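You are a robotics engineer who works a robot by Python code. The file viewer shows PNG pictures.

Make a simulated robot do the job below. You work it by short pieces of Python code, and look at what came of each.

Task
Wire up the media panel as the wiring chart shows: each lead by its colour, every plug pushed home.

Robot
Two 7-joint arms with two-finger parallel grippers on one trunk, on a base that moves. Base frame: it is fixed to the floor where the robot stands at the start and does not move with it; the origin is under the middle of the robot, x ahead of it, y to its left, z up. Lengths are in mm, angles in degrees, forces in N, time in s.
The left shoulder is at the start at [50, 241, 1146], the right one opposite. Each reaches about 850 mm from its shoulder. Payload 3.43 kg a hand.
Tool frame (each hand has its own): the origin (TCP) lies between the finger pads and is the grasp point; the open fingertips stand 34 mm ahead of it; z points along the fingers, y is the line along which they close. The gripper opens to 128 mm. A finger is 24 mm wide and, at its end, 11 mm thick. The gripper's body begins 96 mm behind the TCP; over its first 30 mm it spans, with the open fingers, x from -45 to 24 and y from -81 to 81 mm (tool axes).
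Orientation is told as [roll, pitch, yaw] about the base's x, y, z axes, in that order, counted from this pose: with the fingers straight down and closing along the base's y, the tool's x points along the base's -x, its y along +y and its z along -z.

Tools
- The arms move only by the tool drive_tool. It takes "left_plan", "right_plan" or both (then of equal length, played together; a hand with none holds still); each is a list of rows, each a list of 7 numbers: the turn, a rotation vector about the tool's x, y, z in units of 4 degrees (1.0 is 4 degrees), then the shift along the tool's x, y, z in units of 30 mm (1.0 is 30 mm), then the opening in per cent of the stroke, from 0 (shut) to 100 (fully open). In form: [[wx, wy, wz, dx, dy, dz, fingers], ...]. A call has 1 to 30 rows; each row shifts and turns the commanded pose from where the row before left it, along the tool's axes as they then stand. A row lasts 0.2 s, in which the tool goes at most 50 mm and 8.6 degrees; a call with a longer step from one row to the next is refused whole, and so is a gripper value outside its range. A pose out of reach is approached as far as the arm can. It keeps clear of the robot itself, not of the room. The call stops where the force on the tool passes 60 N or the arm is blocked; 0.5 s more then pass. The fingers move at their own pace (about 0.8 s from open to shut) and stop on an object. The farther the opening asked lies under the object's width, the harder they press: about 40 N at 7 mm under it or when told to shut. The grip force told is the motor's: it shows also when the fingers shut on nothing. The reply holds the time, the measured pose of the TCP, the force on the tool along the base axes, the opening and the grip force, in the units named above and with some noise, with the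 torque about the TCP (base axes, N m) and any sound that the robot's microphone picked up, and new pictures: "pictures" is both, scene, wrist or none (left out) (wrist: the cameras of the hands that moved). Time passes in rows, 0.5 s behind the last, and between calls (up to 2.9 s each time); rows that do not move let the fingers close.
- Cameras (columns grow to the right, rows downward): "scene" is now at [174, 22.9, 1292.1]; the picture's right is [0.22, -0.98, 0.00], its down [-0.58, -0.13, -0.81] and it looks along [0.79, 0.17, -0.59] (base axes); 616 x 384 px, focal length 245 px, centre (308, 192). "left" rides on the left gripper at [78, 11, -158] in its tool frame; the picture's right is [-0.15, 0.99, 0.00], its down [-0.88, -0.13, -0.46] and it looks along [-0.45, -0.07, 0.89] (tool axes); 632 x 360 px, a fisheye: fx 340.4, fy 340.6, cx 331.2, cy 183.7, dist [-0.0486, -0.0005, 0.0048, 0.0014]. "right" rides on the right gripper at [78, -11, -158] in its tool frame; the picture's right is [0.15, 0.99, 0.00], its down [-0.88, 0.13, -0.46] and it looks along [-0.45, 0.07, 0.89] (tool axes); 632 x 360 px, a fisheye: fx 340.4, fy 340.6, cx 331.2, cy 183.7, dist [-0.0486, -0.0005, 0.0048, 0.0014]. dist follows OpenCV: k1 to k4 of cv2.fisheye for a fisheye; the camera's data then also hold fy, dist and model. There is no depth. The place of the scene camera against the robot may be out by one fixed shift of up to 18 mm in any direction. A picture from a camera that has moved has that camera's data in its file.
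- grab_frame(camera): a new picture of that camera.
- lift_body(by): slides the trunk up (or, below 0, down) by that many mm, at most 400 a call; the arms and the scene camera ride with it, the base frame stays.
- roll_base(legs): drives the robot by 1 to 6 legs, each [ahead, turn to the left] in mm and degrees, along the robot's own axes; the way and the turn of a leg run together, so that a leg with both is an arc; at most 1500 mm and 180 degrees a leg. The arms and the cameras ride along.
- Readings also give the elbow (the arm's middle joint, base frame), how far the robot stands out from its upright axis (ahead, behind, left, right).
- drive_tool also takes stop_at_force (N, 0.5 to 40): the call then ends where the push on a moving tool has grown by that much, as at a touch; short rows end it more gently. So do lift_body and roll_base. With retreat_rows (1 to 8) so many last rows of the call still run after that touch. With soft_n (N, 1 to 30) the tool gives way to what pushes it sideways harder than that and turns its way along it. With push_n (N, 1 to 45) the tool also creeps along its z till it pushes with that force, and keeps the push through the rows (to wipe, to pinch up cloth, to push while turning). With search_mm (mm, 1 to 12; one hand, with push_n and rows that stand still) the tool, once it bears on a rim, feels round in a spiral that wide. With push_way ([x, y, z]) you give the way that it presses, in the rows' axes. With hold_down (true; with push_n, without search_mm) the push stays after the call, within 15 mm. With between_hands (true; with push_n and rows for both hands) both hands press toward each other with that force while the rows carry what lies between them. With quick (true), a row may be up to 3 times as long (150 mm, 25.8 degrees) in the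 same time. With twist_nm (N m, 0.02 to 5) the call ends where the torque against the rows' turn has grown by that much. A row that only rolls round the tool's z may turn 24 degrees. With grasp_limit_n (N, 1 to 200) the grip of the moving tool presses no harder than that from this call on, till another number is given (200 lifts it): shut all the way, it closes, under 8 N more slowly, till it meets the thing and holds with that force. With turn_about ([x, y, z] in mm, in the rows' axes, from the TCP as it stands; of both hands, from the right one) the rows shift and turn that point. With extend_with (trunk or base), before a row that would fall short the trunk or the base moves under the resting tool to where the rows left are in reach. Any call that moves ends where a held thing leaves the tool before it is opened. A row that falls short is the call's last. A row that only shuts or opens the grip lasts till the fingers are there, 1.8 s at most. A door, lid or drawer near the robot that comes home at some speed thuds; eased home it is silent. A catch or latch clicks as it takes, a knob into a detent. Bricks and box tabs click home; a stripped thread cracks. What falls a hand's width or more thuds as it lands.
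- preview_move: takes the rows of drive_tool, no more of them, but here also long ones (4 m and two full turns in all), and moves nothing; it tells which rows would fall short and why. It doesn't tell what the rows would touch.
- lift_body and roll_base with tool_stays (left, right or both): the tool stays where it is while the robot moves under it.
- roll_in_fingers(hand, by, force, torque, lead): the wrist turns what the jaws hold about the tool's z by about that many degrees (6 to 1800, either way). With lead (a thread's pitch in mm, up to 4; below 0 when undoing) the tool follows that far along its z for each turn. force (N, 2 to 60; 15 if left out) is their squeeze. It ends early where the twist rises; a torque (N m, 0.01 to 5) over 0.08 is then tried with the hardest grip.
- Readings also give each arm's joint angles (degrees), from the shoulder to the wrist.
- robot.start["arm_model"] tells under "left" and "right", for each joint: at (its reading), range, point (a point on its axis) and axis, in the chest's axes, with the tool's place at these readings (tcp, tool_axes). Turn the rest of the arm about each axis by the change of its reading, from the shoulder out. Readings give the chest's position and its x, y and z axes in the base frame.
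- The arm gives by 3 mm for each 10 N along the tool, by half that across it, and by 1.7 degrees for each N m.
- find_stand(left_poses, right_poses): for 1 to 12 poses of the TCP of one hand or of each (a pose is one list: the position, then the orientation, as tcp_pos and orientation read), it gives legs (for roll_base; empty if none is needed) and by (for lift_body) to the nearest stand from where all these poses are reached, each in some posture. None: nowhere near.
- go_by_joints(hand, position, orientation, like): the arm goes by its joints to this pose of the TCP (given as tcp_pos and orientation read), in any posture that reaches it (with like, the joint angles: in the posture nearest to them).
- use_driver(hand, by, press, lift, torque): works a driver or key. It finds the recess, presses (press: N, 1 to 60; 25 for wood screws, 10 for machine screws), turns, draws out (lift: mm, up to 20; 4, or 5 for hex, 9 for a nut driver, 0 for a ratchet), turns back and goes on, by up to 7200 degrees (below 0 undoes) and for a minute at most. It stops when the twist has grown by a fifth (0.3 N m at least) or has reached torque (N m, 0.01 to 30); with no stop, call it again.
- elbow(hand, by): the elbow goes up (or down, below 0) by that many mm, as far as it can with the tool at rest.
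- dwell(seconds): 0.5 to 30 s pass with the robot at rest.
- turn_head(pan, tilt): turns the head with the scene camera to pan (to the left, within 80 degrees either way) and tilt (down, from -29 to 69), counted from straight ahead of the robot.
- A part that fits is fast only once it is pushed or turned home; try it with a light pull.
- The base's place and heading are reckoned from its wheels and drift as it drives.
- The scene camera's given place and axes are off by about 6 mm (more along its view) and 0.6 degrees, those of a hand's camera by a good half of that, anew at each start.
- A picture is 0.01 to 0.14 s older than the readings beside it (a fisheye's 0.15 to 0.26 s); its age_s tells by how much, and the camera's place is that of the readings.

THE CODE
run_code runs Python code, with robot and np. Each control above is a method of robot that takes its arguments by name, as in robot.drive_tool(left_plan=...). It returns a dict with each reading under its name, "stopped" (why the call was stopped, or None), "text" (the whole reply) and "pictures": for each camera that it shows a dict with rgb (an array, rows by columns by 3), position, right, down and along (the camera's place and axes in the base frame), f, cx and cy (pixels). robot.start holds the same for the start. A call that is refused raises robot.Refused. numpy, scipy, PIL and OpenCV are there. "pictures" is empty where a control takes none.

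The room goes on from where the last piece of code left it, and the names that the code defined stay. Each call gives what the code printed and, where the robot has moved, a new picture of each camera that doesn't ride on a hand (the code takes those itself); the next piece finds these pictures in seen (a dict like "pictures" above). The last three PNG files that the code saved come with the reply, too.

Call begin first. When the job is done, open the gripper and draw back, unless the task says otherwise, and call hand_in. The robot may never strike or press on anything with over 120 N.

Request:
begin()

```text
The code runs in /workdir/runs/start0.
t: 0.0
left_tcp_pos: [288.9, 97.3, 1345.2]
left_orientation: [-0.1, 0.0, 0.0]
left_contact_force: [0.3, -0.1, 0.6]
left_ft_torque: [0.0, -0.02, -0.03]
left_gripper_width: 128.3
left_grip_force: 0.1
left_joint angles: [165.7, 16.1, -114.5, 71.8, -21.8, 115.2, -124.7]
left_elbow: [132.2, 309.7, 1437.7]
right_tcp_pos: [333.6, -163.3, 1265.2]
right_orientation: [0.1, 0.0, -0.1]
right_contact_force: [0.7, -0.7, -0.4]
right_ft_torque: [-0.02, 0.01, 0.03]
right_gripper_width: 128.1
right_grip_force: 0.1
right_joint angles: [143.3, 34.1, -93.0, 89.3, 136.8, -115.2, 65.1]
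right_elbow: [214.4, -400.2, 1358.3]
trunk travel left (down, up): [-317.0, 84.0]
robot x, y, heading: [1.1, -1.2, -0.0]
stands out: [380.0, 280.0, 383.0, 461.0]
chest position: [0.2, 0.6, 1147.1]
chest axes: [[1.0, 0.0, 0.0], [0.0, 1.0, 0.0], [0.0, 0.0, 1.0]]
head pan, tilt: [12.5, 36.3]
at 0 s; pictures: scene
```

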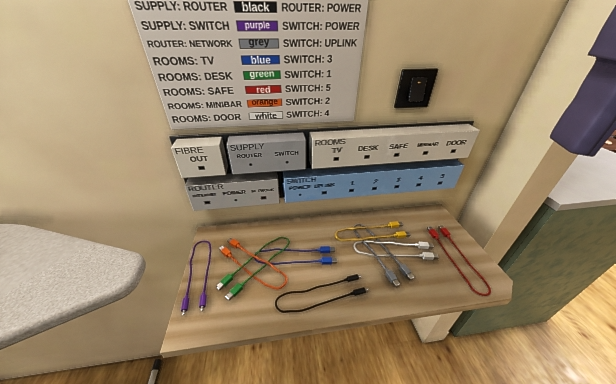

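```python
from PIL import Image
import cv2, json
print(robot.start.keys())
print(robot.start['arm_model'])
def save(p,name,s=2,crop=None):
    im=p['rgb'] if isinstance(p,dict) else p
    if crop: im=im[crop[1]:crop[3],crop[0]:crop[2]]
    im=cv2.resize(im,None,fx=s,fy=s,interpolation=cv2.INTER_CUBIC)
    Image.fromarray(im).save(name)
p=robot.start['pictures']['scene']
print({k:v for k,v in p.items() if k!='rgb'})
save(p,'a.png',3)
r=robot.turn_head(pan=12,tilt=10)
print(r['text'])
save(r['pictures']['scene'],'b.png',3)
```

```text
dict_keys(['stopped', 'text', 't', 'left_tcp_pos', 'left_orientation', 'left_contact_force', 'left_ft_torque', 'left_gripper_width', 'left_grip_force', 'left_joint angles', 'left_elbow', 'right_tcp_pos', 'right_orientation', 'right_contact_force', 'right_ft_torque', 'right_gripper_width', 'right_grip_force', 'right_joint angles', 'right_elbow', 'trunk travel left (down, up)', 'robot x, y, heading', 'stands out', 'chest position', 'chest axes', 'head pan, tilt', 'pictures', 'arm_model'])
{'left': {'at': [165.69, 16.13, -114.47, 71.81, -21.81, 115.16, -124.67], 'range': [[-66.0, 170.0], [-23.0, 147.0], [-147.0, 147.0], [2.0, 144.0], [-164.0, 164.0], [-115.0, 115.0], [-172.0, 172.0]], 'point': [[50.0, 176.7, 0.0], [50.0, 241.1, 0.0], [72.1, 267.0, 86.6], [132.9, 309.8, 291.4], [183.9, 249.1, 349.1], [288.9, 97.3, 436.0], [289.0, 97.3, 381.0]], 'axis': [[0.0, -1.0, 0.0], [-0.969, 0.0, 0.2471], [-0.2374, -0.2777, -0.9309], [0.8535, 0.3979, -0.3364], [-0.5148, 0.744, -0.426], [0.8224, 0.5689, -0.0003], [-0.0003, 0.0009, 1.0]], 'slides': [False, False, False, False, False, False, False], 'tcp': [289.0, 97.1, 200.0], 'tool_axes': [[-1.0, 0.0, -0.0003], [0.0, 1.0, -0.0009], [0.0003, -0.0009, -1.0]]}, 'right': {'at': [143.32, 34.05, -92.96, 89.27, 136.78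, -115.17, 65.13], 'range': [[-66.0, 170.0], [-23.0, 147.0], [-147.0, 147.0], [2.0, 144.0], [-164.0, 164.0], [-115.0, 115.0], [-172.0, 172.0]], 'point': [[50.0, -176.8, 0.0], [50.0, -241.2, 0.0], [96.0, -293.2, 61.8], [210.9, -398.2, 214.3], [257.4, -330.9, 268.4], [335.3, -163.5, 355.3], [335.3, -163.5, 300.3]], 'axis': [[0.0, -1.0, 0.0], [0.802, 0.0, -0.5974], [0.4949, -0.56, 0.6644], [-0.7836, 0.0427, 0.6198], [0.3817, 0.8202, 0.4261], [0.9067, -0.4218, -0.0003], [0.0001, 0.001, -1.0]], 'slides': [False, False, False, False, False, False, False], 'tcp': [335.3, -163.3, 119.3], 'tool_axes': [[-1.0, 0.0014, -0.0001], [0.0014, 1.0, 0.001], [0.0001, 0.001, -1.0]]}}
{'position': array([ 174. ,   22.9, 1292.1]), 'right': array([ 0.2158, -0.9764,  0.    ]), 'down': array([-0.5786, -0.1279, -0.8055]), 'along': array([ 0.7865,  0.1738, -0.5926]), 'f': 244.7, 'cx': 308.0, 'cy': 192.0, 'age_s': 0.042}
t: 1.3
left_tcp_pos: [288.9, 97.3, 1345.2]
left_orientation: [-0.1, 0.0, 0.0]
left_contact_force: [0.2, 0.0, 0.2]
left_ft_torque: [0.01, 0.01, -0.02]
left_gripper_width: 128.3
left_grip_force: 0.0
left_joint angles: [165.7, 16.1, -114.5, 71.8, -21.8, 115.2, -124.7]
left_elbow: [132.2, 309.7, 1437.7]
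right_tcp_pos: [333.6, -163.3, 1265.2]
right_orientation: [0.1, 0.0, -0.1]
right_contact_force: [-0.2, -0.3, -0.3]
right_ft_torque: [-0.01, 0.0, -0.01]
right_gripper_width: 128.1
right_grip_force: 0.2
right_joint angles: [143.3, 34.1, -93.0, 89.3, 136.8, -115.2, 65.1]
right_elbow: [214.4, -400.2, 1358.3]
trunk travel left (down, up): [-317.0, 84.0]
robot x, y, heading: [1.1, -1.2, -0.0]
stands out: [380.0, 280.0, 383.0, 461.0]
chest position: [0.2, 0.6, 1147.1]
chest axes: [[1.0, 0.0, 0.0], [0.0, 1.0, 0.0], [0.0, 0.0, 1.0]]
head pan, tilt: [12.0, 10.0]
at 1 s; pictures: scene, a.png, b.png
```

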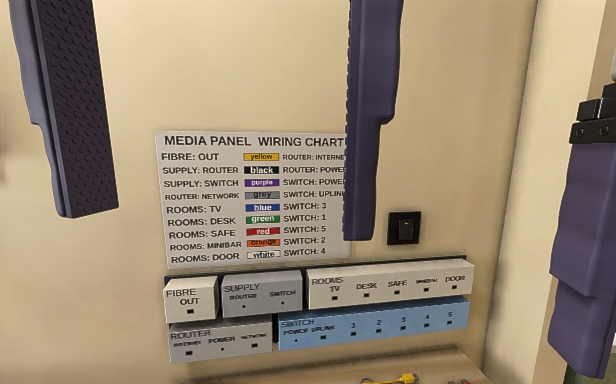

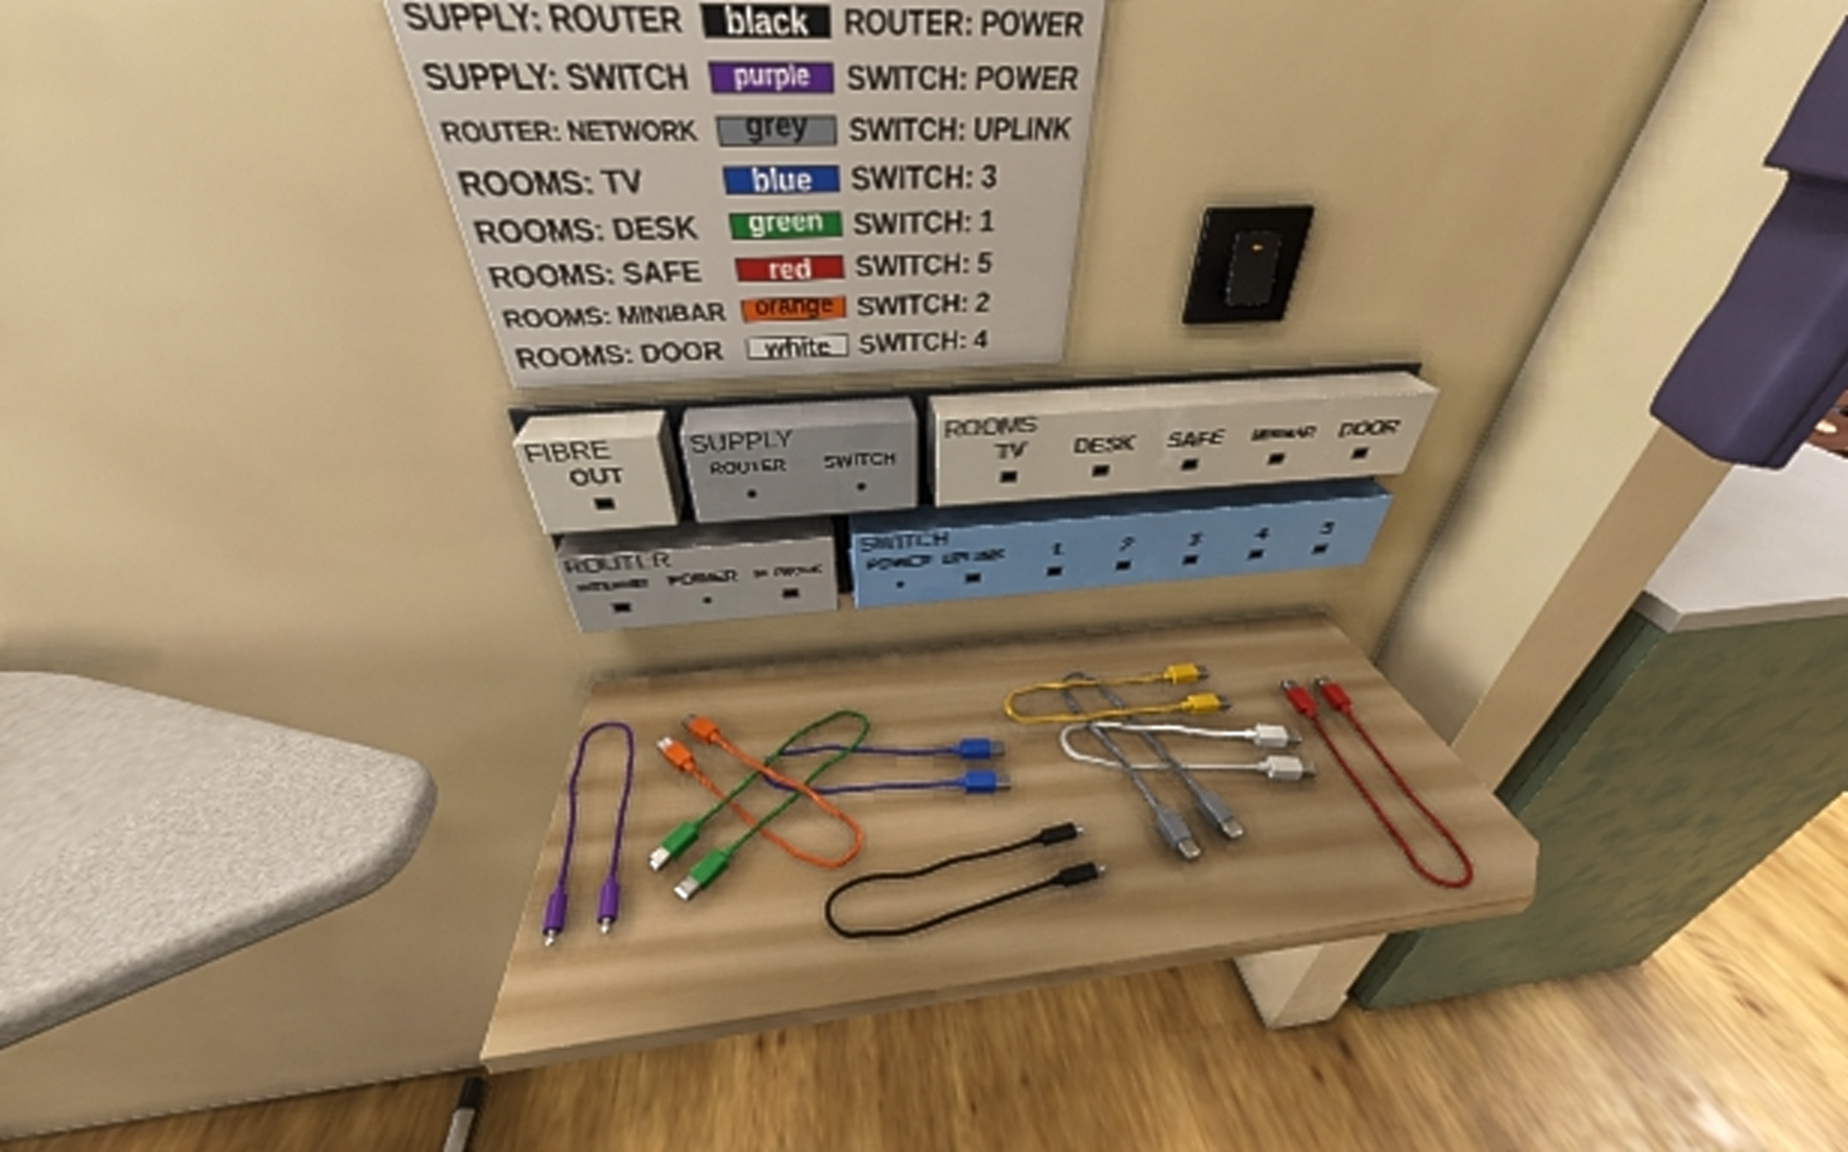

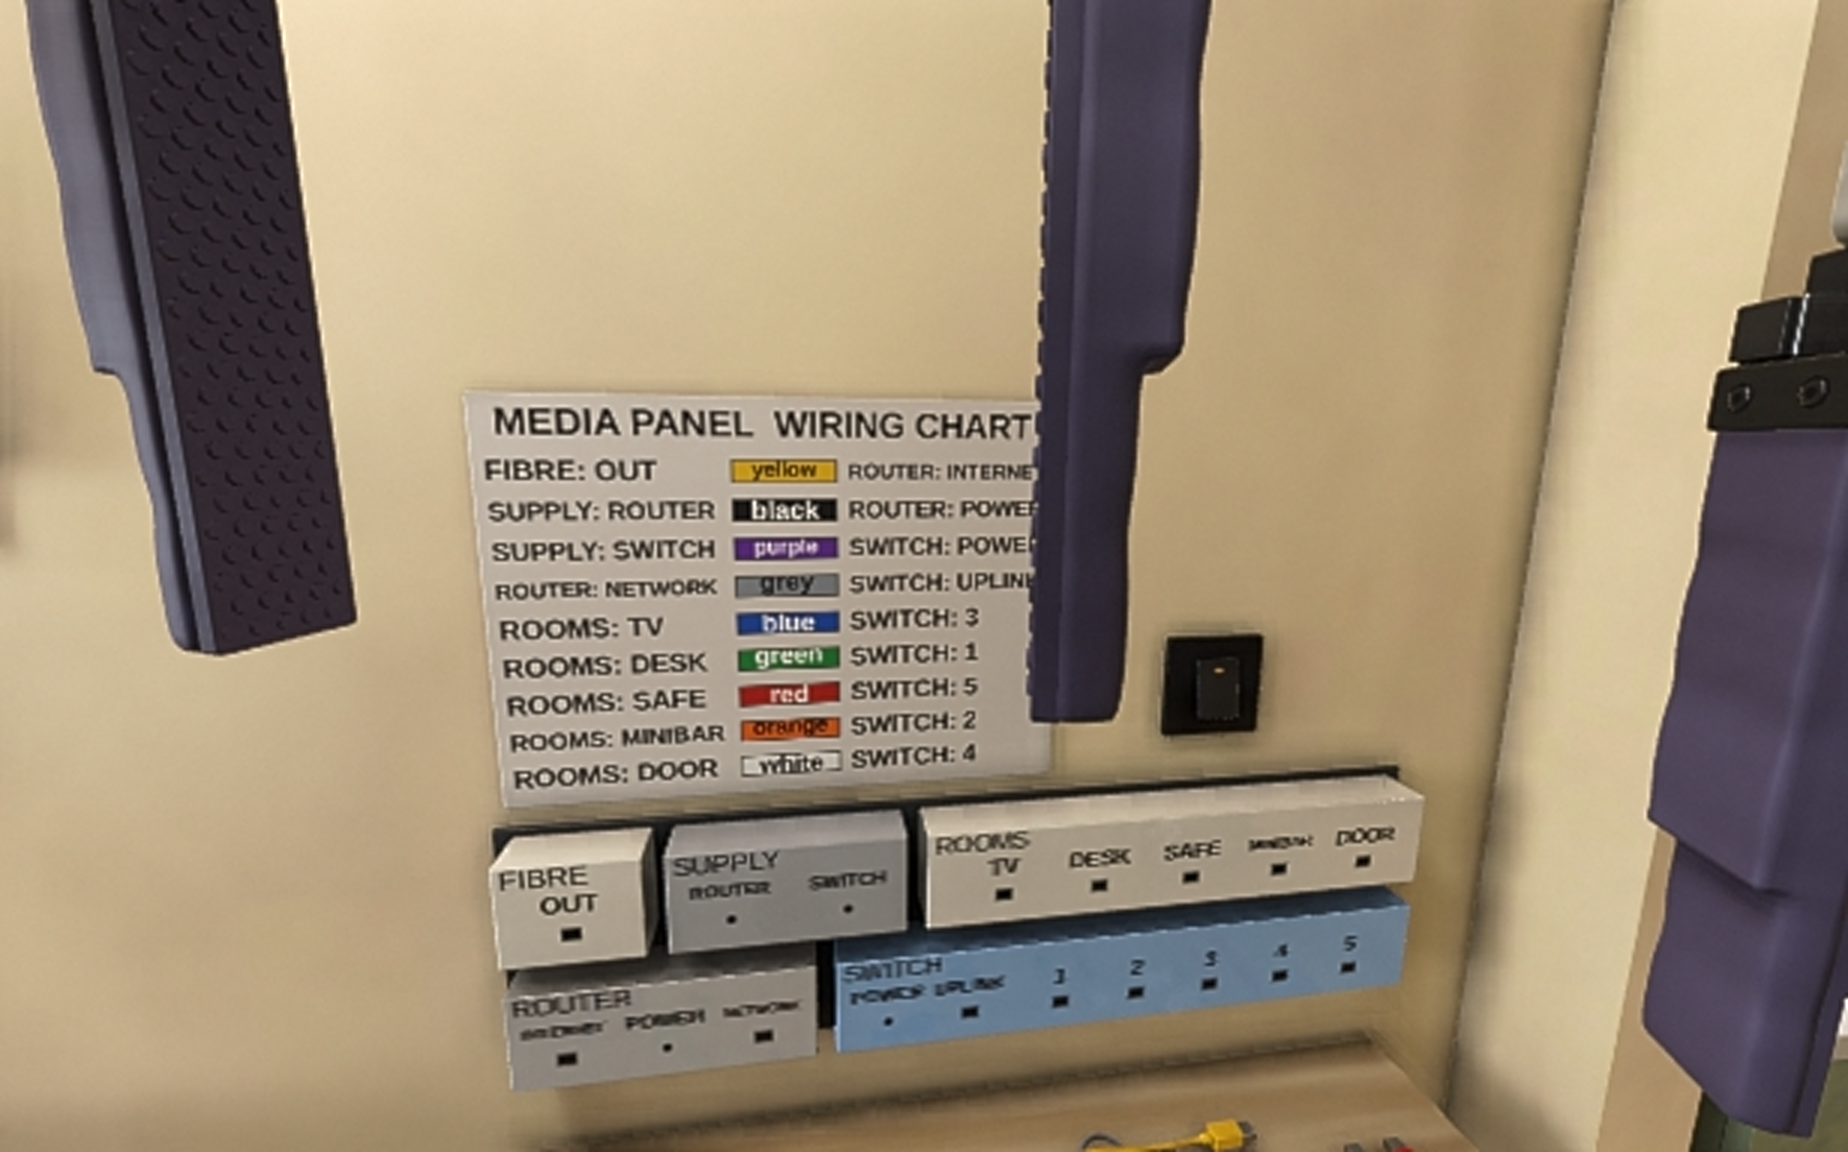

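```python
P={}
P['s0']=robot.start['pictures']['scene']
P['s1']=r['pictures']['scene']
ims=[]
for pan,tilt in [(60,40),(-50,40),(0,65),(0,36)]:
    r=robot.turn_head(pan=pan,tilt=tilt); P[f's_{pan}_{tilt}']=r['pictures']['scene']; ims.append(r['pictures']['scene']['rgb'])
save(np.vstack([np.hstack(ims[:2]),np.hstack(ims[2:])]),'a.png',1.5)
l=robot.grab_frame(camera='left'); rr=robot.grab_frame(camera='right')
print(l.keys(), l['text'])
P['l0']=l['pictures']['left']; P['r0']=rr['pictures']['right']
print({k:v for k,v in P['l0'].items() if k!='rgb'})
save(P['l0'],'b.png',2.5); save(P['r0'],'c.png',2.5)
```

```text
dict_keys(['stopped', 'text', 'taken', 'pictures']) taken
{'position': array([ 209.8,  109. , 1504.1]), 'right': array([ 1.464e-01,  9.892e-01, -5.000e-04]), 'down': array([ 0.8798, -0.13  ,  0.4572]), 'along': array([ 0.4522, -0.0673, -0.8893]), 'f': 340.4, 'cx': 331.2, 'cy': 183.7, 'fy': 340.6, 'dist': array([-0.0486, -0.0005,  0.0048,  0.0014]), 'model': 'fisheye', 'age_s': 0.212}
at 8 s; pictures: scene, a.png, b.png, c.png
```

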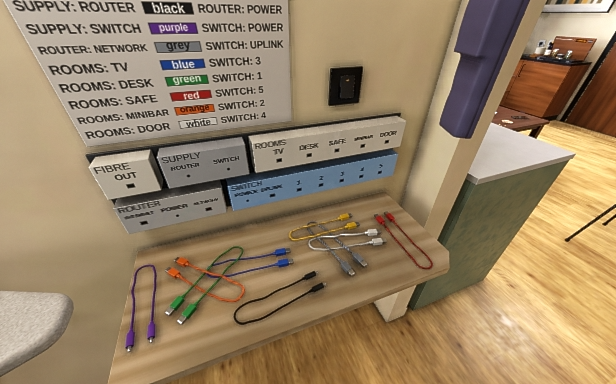

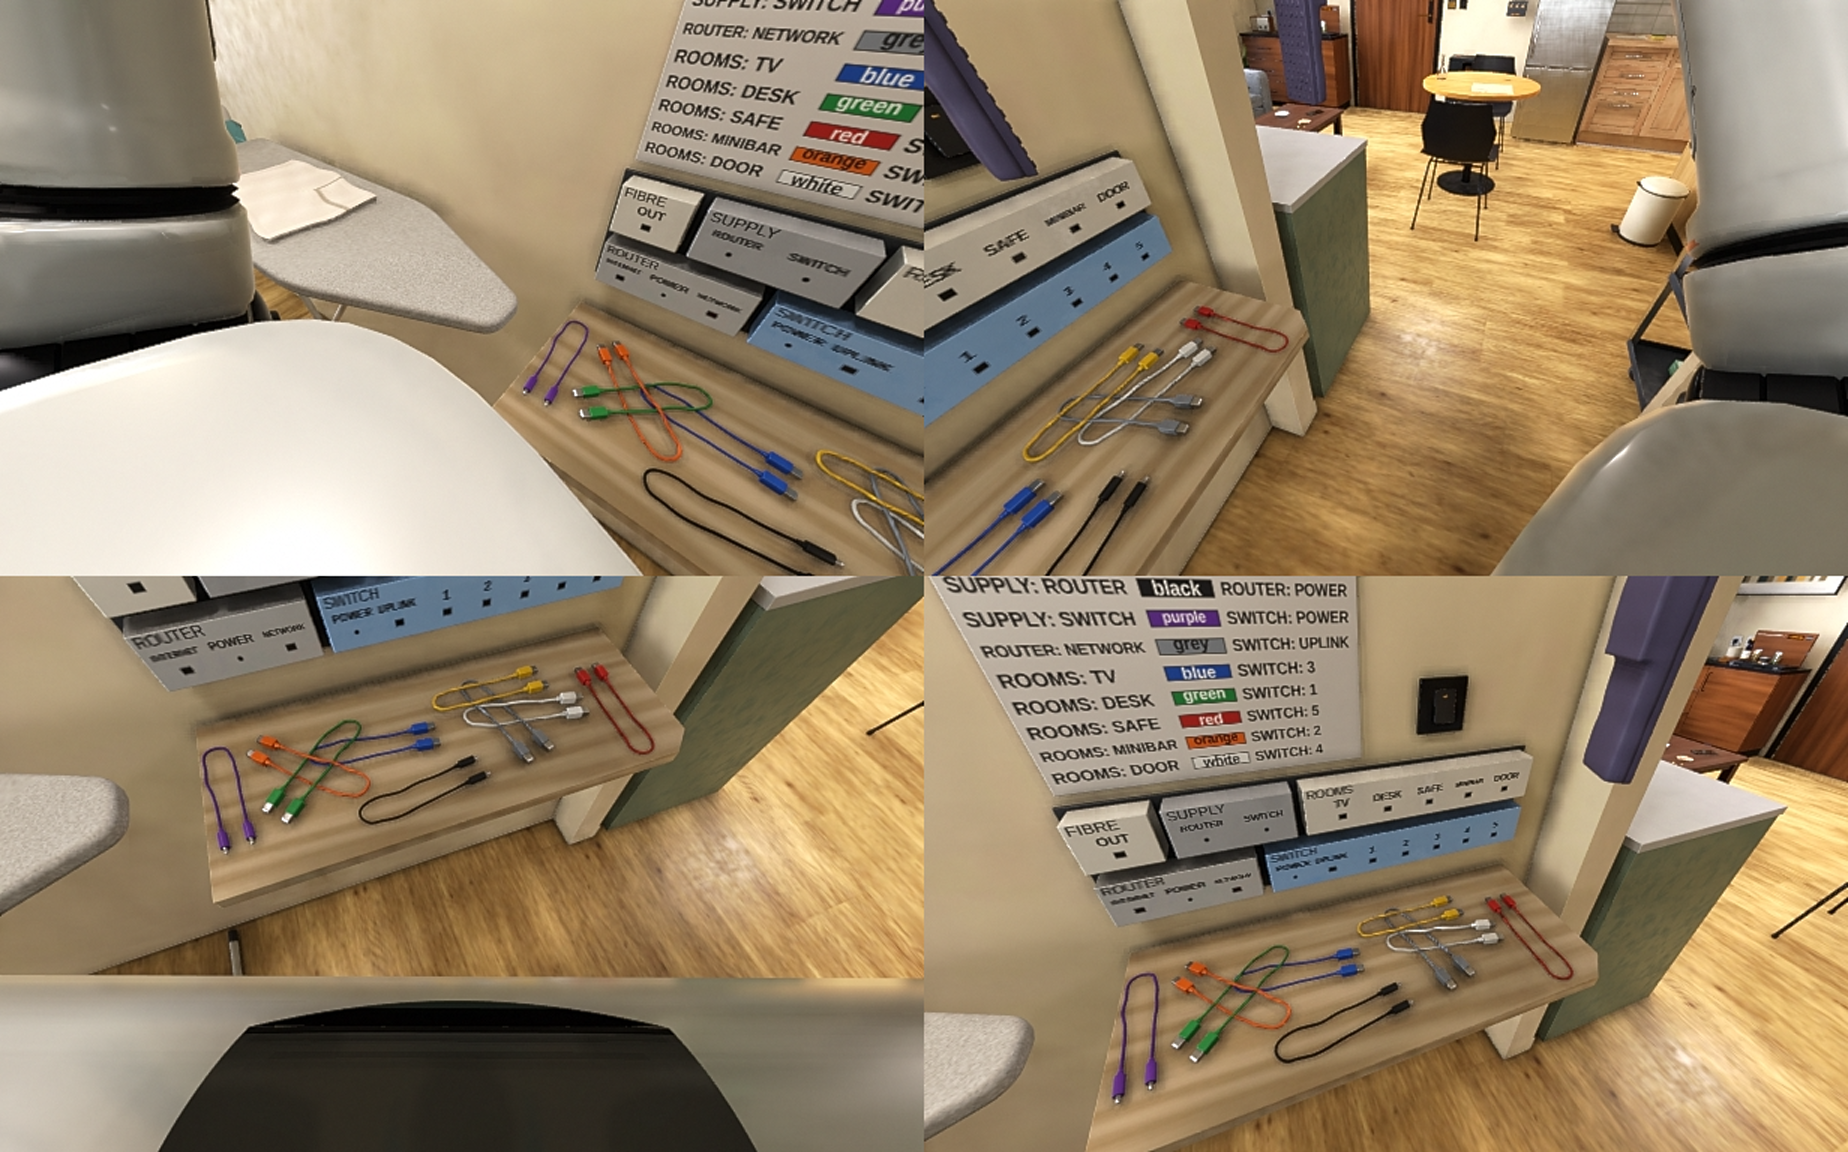

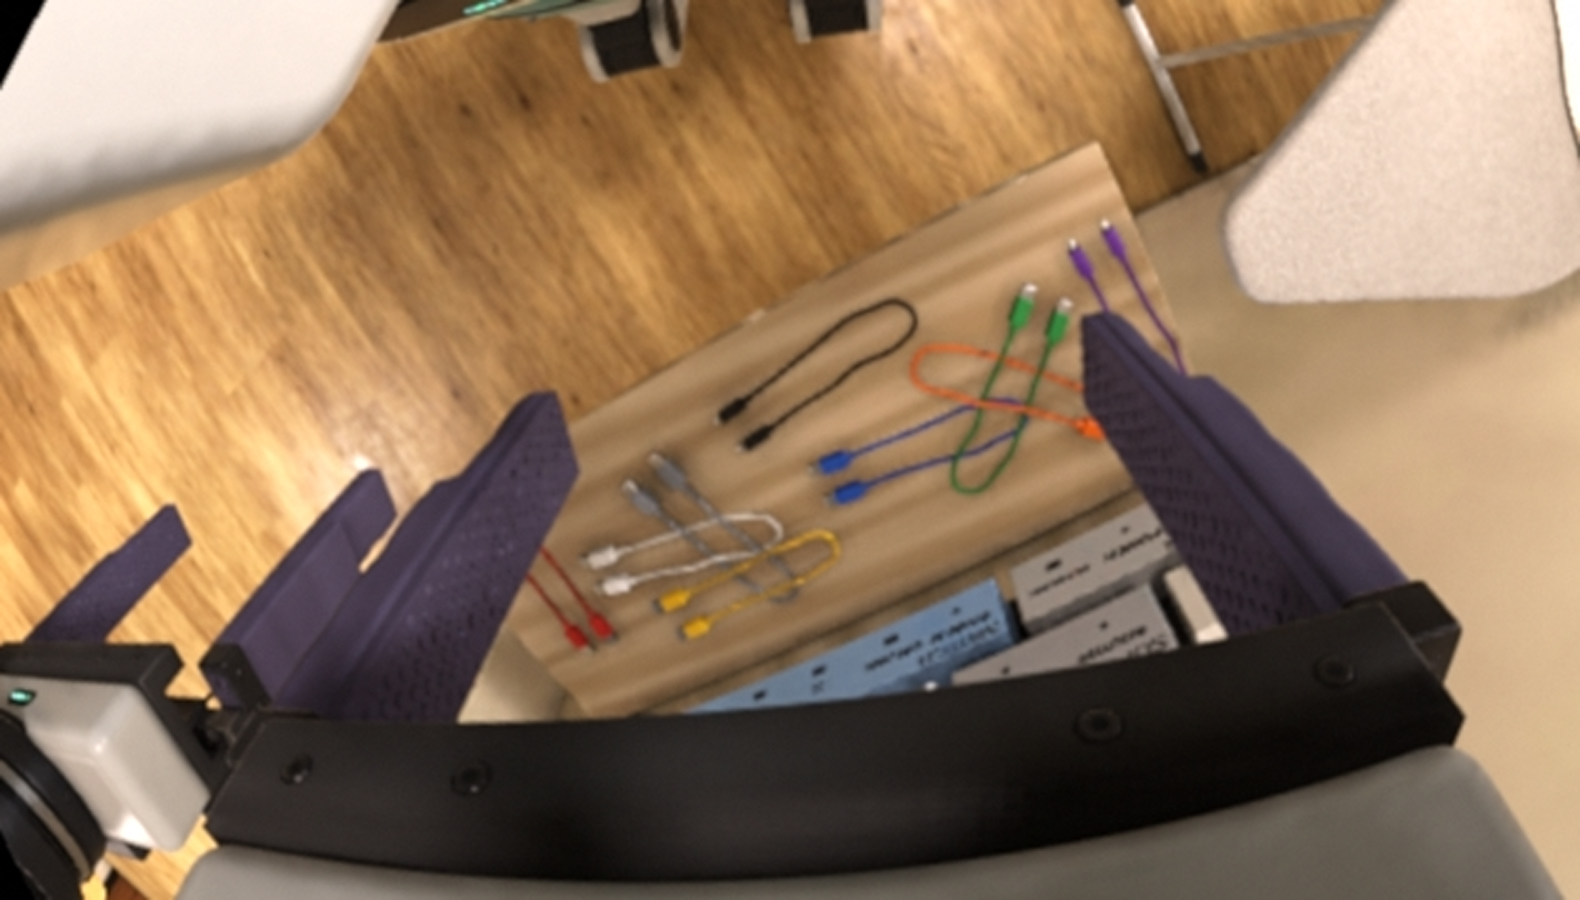

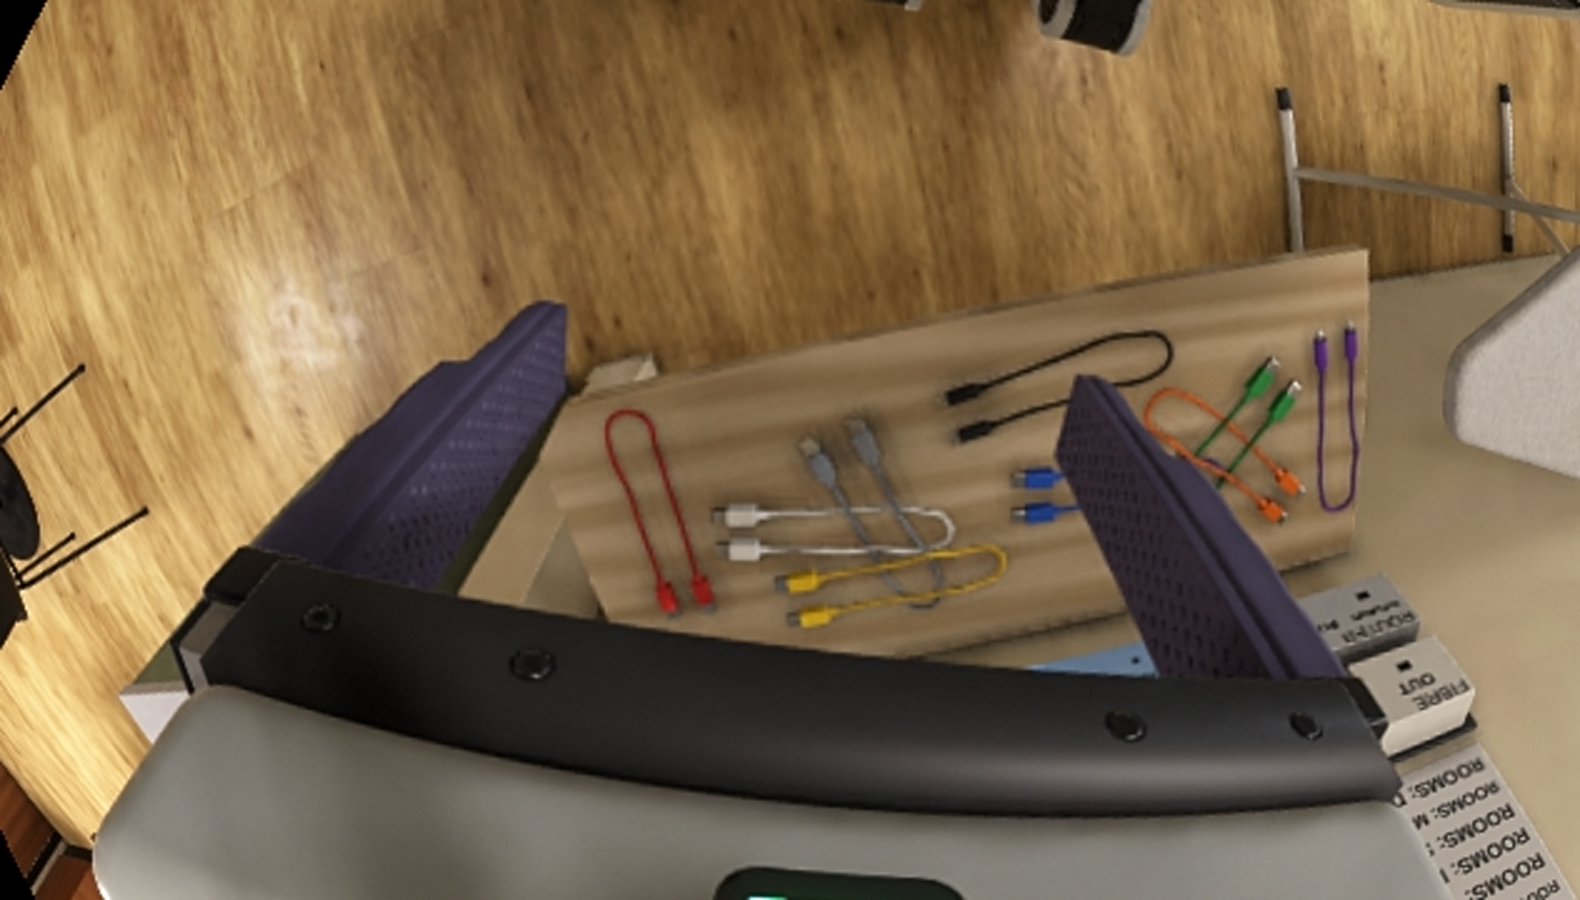

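```python
from scipy.spatial.transform import Rotation as Rot
np.set_printoptions(precision=2,suppress=True,linewidth=160)
def camR(p): return np.array([p['right'],p['down'],p['along']]).T
def ray(p,u,v):
    if p.get('model')=='fisheye':
        x=(u-p['cx'])/p['f']; y=(v-p['cy'])/p['fy']; td=np.hypot(x,y); k=p['dist']; t=td
        for i in range(20):
            t-= (t*(1+k[0]*t**2+k[1]*t**4+k[2]*t**6+k[3]*t**8)-td)/(1+3*k[0]*t**2+5*k[1]*t**4+7*k[2]*t**6+9*k[3]*t**8)
        d=np.array([np.sin(t)*x/max(td,1e-9),np.sin(t)*y/max(td,1e-9),np.cos(t)])
    else:
        d=np.array([(u-p['cx'])/p['f'],(v-p['cy'])/p['f'],1]); d/=np.linalg.norm(d)
    return np.array(p['position'],float),camR(p)@d
def proj(p,X):
    X=np.asarray(X,float); c=(X-p['position'])@camR(p)
    if p.get('model')=='fisheye':
        r=np.hypot(c[...,0],c[...,1]); t=np.arctan2(r,c[...,2]); k=p['dist']
        td=t*(1+k[0]*t**2+k[1]*t**4+k[2]*t**6+k[3]*t**8); r=np.maximum(r,1e-9)
        return np.stack([p['cx']+p['f']*td*c[...,0]/r,p['cy']+p['fy']*td*c[...,1]/r],-1)
    return np.stack([p['cx']+p['f']*c[...,0]/c[...,2],p['cy']+p['f']*c[...,1]/c[...,2]],-1)
def tri(obs):
    A=np.zeros((3,3));b=np.zeros(3);R=[]
    for p,u,v in obs:
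        o,d=ray(p,u,v);M=np.eye(3)-np.outer(d,d);A+=M;b+=M@o;R.append((o,M))
    X=np.linalg.solve(A,b)
    return X,np.array([np.linalg.norm(M@(X-o)) for o,M in R])
def hit(p,u,v,n,d0):
    o,d=ray(p,u,v);n=np.array(n,float);return o+d*(d0-n@o)/(n@d)
def px(u,v,s,crop=(0,0)): return ((u+.5)/s-.5+crop[0],(v+.5)/s-.5+crop[1])
s0,l0,r0=P['s0'],P['l0'],P['r0']
pts={'corner':[(s0,*px(481,1058,3)),(l0,*px(1099,143,2.5)),(r0,*px(1368,250,2.5))],
'blue1':[(s0,*px(975,748,3)),(l0,*px(848,492,2.5)),(r0,*px(1040,512,2.5))],
'blue2':[(s0,*px(980,782,3)),(l0,*px(833,461,2.5)),(r0,*px(1040,478,2.5))],
'red':[(s0,*px(1334,697,3)),(l0,*px(575,634,2.5)),(r0,*px(666,597,2.5))],
'purple':[(s0,*px(555,912,3)),(l0,*px(1114,241,2.5)),(r0,*px(1351,346,2.5))],
'fibre':[(s0,*px(604,503,3)),(r0,*px(1404,665,2.5))],
'internet':[(s0,*px(621,607,3)),(r0,*px(1363,595,2.5))],
'uplink':[(s0,*px(973,578,3)),(l0,*px(891,639,2.5))],
'2':[(s0,*px(1123,565,3)),(l0,*px(759,695,2.5))],
'network':[(s0,*px(790,593,3)),(l0,*px(1053,565,2.5))],
}
for k,o in pts.items(): print(k,*tri(o))
```

```text
corner [304.64 336.87 769.77] [3.4  2.18 1.98]
blue1 [610.11  70.31 783.33] [3.4  3.87 2.02]
blue2 [575.53  60.68 782.72] [3.21 3.38 0.91]
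red [ 752.82 -258.35  779.29] [4.02 4.43 0.48]
purple [395.64 342.23 780.46] [4.2  1.78 2.49]
fibre [ 595.88  365.98 1001.96] [3.25 3.25]
internet [594.53 378.97 898.76] [3.14 3.14]
uplink [707.14  94.29 898.02] [2.14 2.14]
2 [762.37 -39.49 894.79] [2.68 2.68]
network [644.01 244.71 903.72] [2.6 2.6]
at 8 s; pictures: none, as the robot has not moved
```

```python
import time
for u,v in [(600,80),(680,65),(800,40),(880,30),(380,45)]: print(hit(l0,*px(u,v,2.5),[0,0,1],60))
for u,v in [(1040,35),(1130,55),(915,8)]: print(hit(r0,*px(u,v,2.5),[0,0,1],60))
print('board foot',hit(l0,*px(1127,0,2.5),[0,0,1],10),hit(r0,*px(1285,90,2.5),[0,0,1],10))
print('board tip',tri([(s0,*px(432,790,3)),(l0,*px(1228,240,2.5)),(r0,*px(1447,400,2.5))]))
ims=[]
for pan,tilt in [(-80,55),(80,55),(-80,20),(-30,69)]:
    r=robot.turn_head(pan=pan,tilt=tilt); P[f's_{pan}_{tilt}']=r['pictures']['scene']; ims.append(r['pictures']['scene']['rgb'])
save(np.vstack([np.hstack(ims[:2]),np.hstack(ims[2:])]),'a.png',1.2)
```

```text
[ 169.09 -278.74   60.  ]
[ 174.  -137.6   60. ]
[167.54  66.73  60.  ]
[168.72 199.84  60.  ]
[ -21.27 -688.54   60.  ]
[150.97 151.24  60.  ]
[145.15 307.72  60.  ]
[148.87 -52.83  60.  ]
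board foot [138.98 654.16  10.  ] [111.52 641.78  10.  ]
board tip (array([392.06, 403.  , 885.6 ]), array([13.27, 17.5 , 11.59]))
at 17 s; pictures: scene, a.png
```

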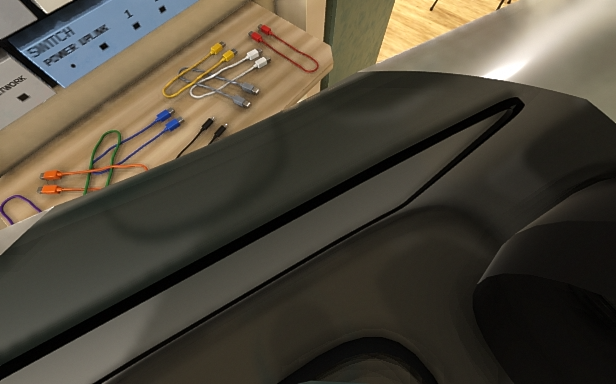

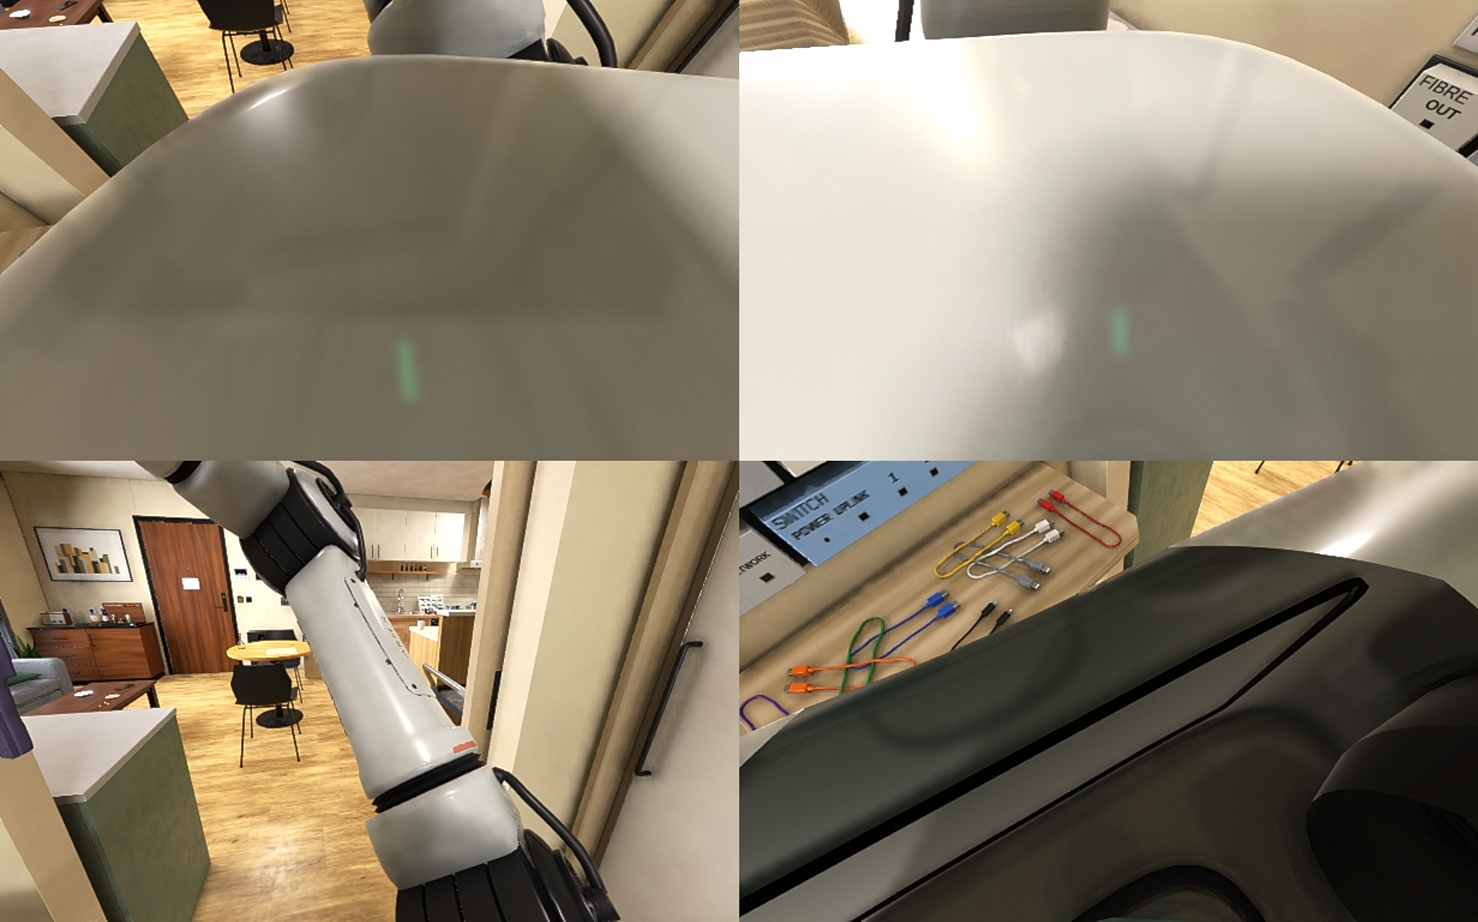

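```python
n0=np.array([0.928,0.372,0]); t0=np.array([-0.372,0.928,0])
def nt(X): return np.array([X@n0,X@t0,X[2]])
ims=[]
for pan,tilt in [(-80,30),(-60,30),(80,10),(-80,-10)]:
    r=robot.turn_head(pan=pan,tilt=tilt); P[f's_{pan}_{tilt}']=r['pictures']['scene']; ims.append(r['pictures']['scene']['rgb']); print(r['pictures']['scene']['position'])
save(np.vstack([np.hstack(ims[:2]),np.hstack(ims[2:])]),'a.png',1.5)
p=P['s_-50_40']
for u,v in [(1630,375),(1655,410),(1640,245),(1302,435),(1370,330)]:
    print(nt(hit(p,*px(u-924,v,1.5),[0,0,1],0)))
```

```text
[  89.5 -109.4 1304. ]
[ 125.6  -96.2 1304. ]
[  90.4  114.6 1344.1]
[  88.8 -106.2 1383.8]
[ -588.96 -1356.81     0.  ]
[ -653.18 -1203.36     0.  ]
[ -821.07 -2484.68     0.  ]
[ 607.01 -682.35    0.  ]
[  550.93 -1259.04     0.  ]
at 26 s; pictures: scene, a.png
```

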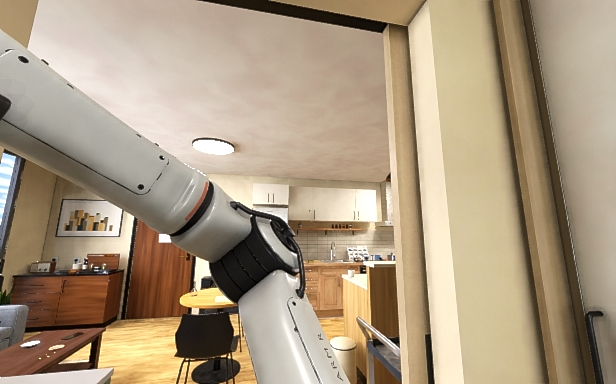

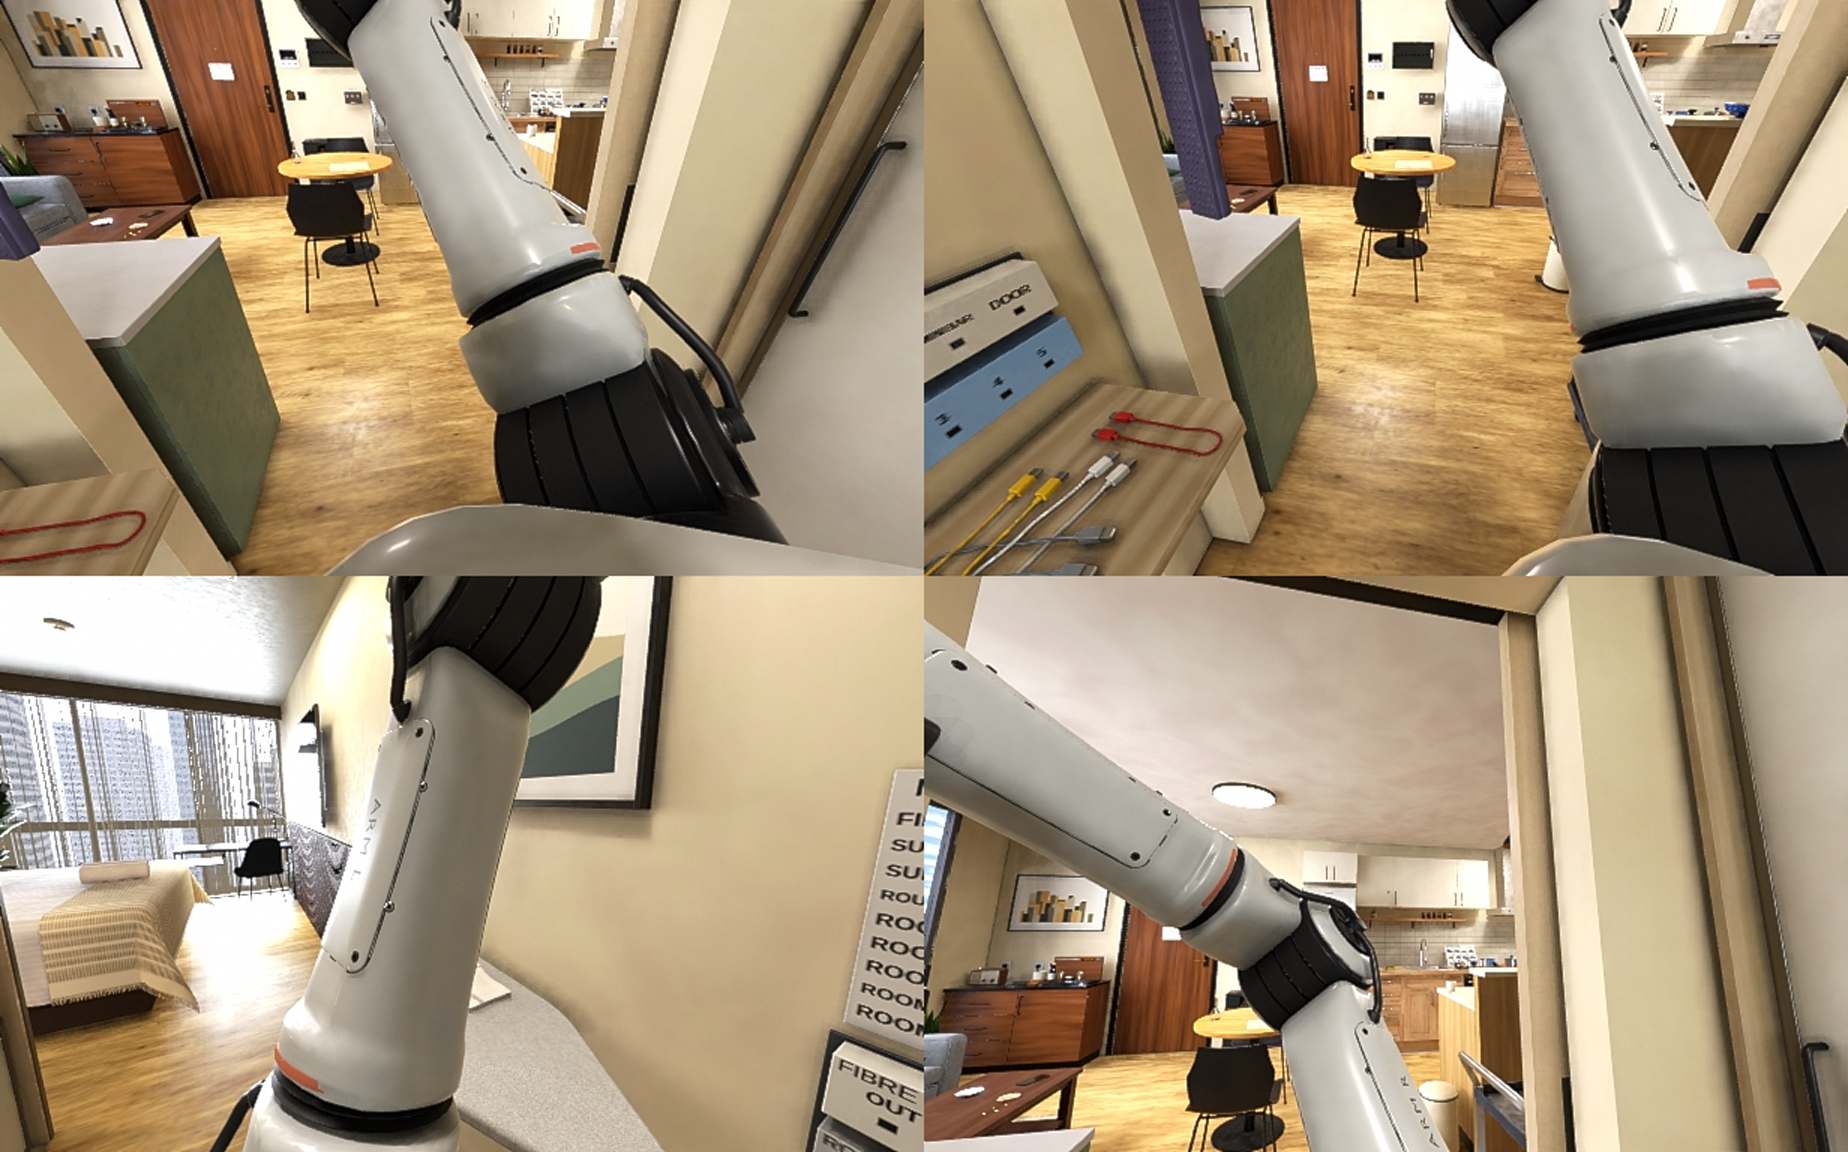

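```python
a=P['s_-80_30'];b=P['s_-80_-10']
X,e=tri([(a,*px(884,146,1.5)),(b,*px(1808-924,1046-576,1.5))]);print(nt(X),e)
print(nt(hit(b,390,200,t0,-680)),nt(hit(b,445,200,t0,-680)))
X,e=tri([(a,*px(634,186,1.5)),(b,428,334)]);print(nt(X),e)
```

```text
[-678.97 -567.78 1214.63] [0.5 0.5]
[-280.   -680.   1469.51] [-438.47 -680.   1474.12]
[-414.07 -752.4  1124.61] [3.42 3.42]
at 26 s; pictures: none, as the robot has not moved
```

```python
robot.turn_head(pan=0,tilt=38)
r=robot.roll_base(legs=[[0,-40],[245,0],[0,62],[-95,0]])
print(r['text'])
P['s2']=r['pictures']['scene']
save(P['s2'],'a.png',3)
```

```text
t: 35.2
left_tcp_pos: [333.2, 11.0, 1345.9]
left_orientation: [-0.1, 0.0, 22.8]
left_contact_force: [0.4, 0.8, 0.5]
left_ft_torque: [-0.02, 0.01, 0.0]
left_gripper_width: 128.3
left_grip_force: 0.1
left_joint angles: [165.6, 16.2, -114.4, 71.8, -21.9, 115.2, -124.6]
left_elbow: [105.6, 147.1, 1438.1]
right_tcp_pos: [476.5, -210.9, 1265.6]
right_orientation: [0.1, 0.0, 22.7]
right_contact_force: [-0.3, -1.0, -0.1]
right_ft_torque: [-0.02, 0.01, 0.03]
right_gripper_width: 128.1
right_grip_force: 0.2
right_joint angles: [143.2, 34.1, -92.8, 89.2, 136.7, -115.3, 65.1]
right_elbow: [450.5, -477.1, 1361.0]
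trunk travel left (down, up): [-317.0, 84.0]
robot x, y, heading: [105.9, -189.1, 22.7]
stands out: [381.0, 280.0, 383.0, 461.0]
chest position: [103.4, -189.0, 1145.0]
chest axes: [[0.9222, 0.3867, 0.0], [-0.3867, 0.9222, 0.0], [0.0, 0.0, 1.0]]
head pan, tilt: [-0.1, 37.9]
at 35 s; pictures: scene, a.png
```

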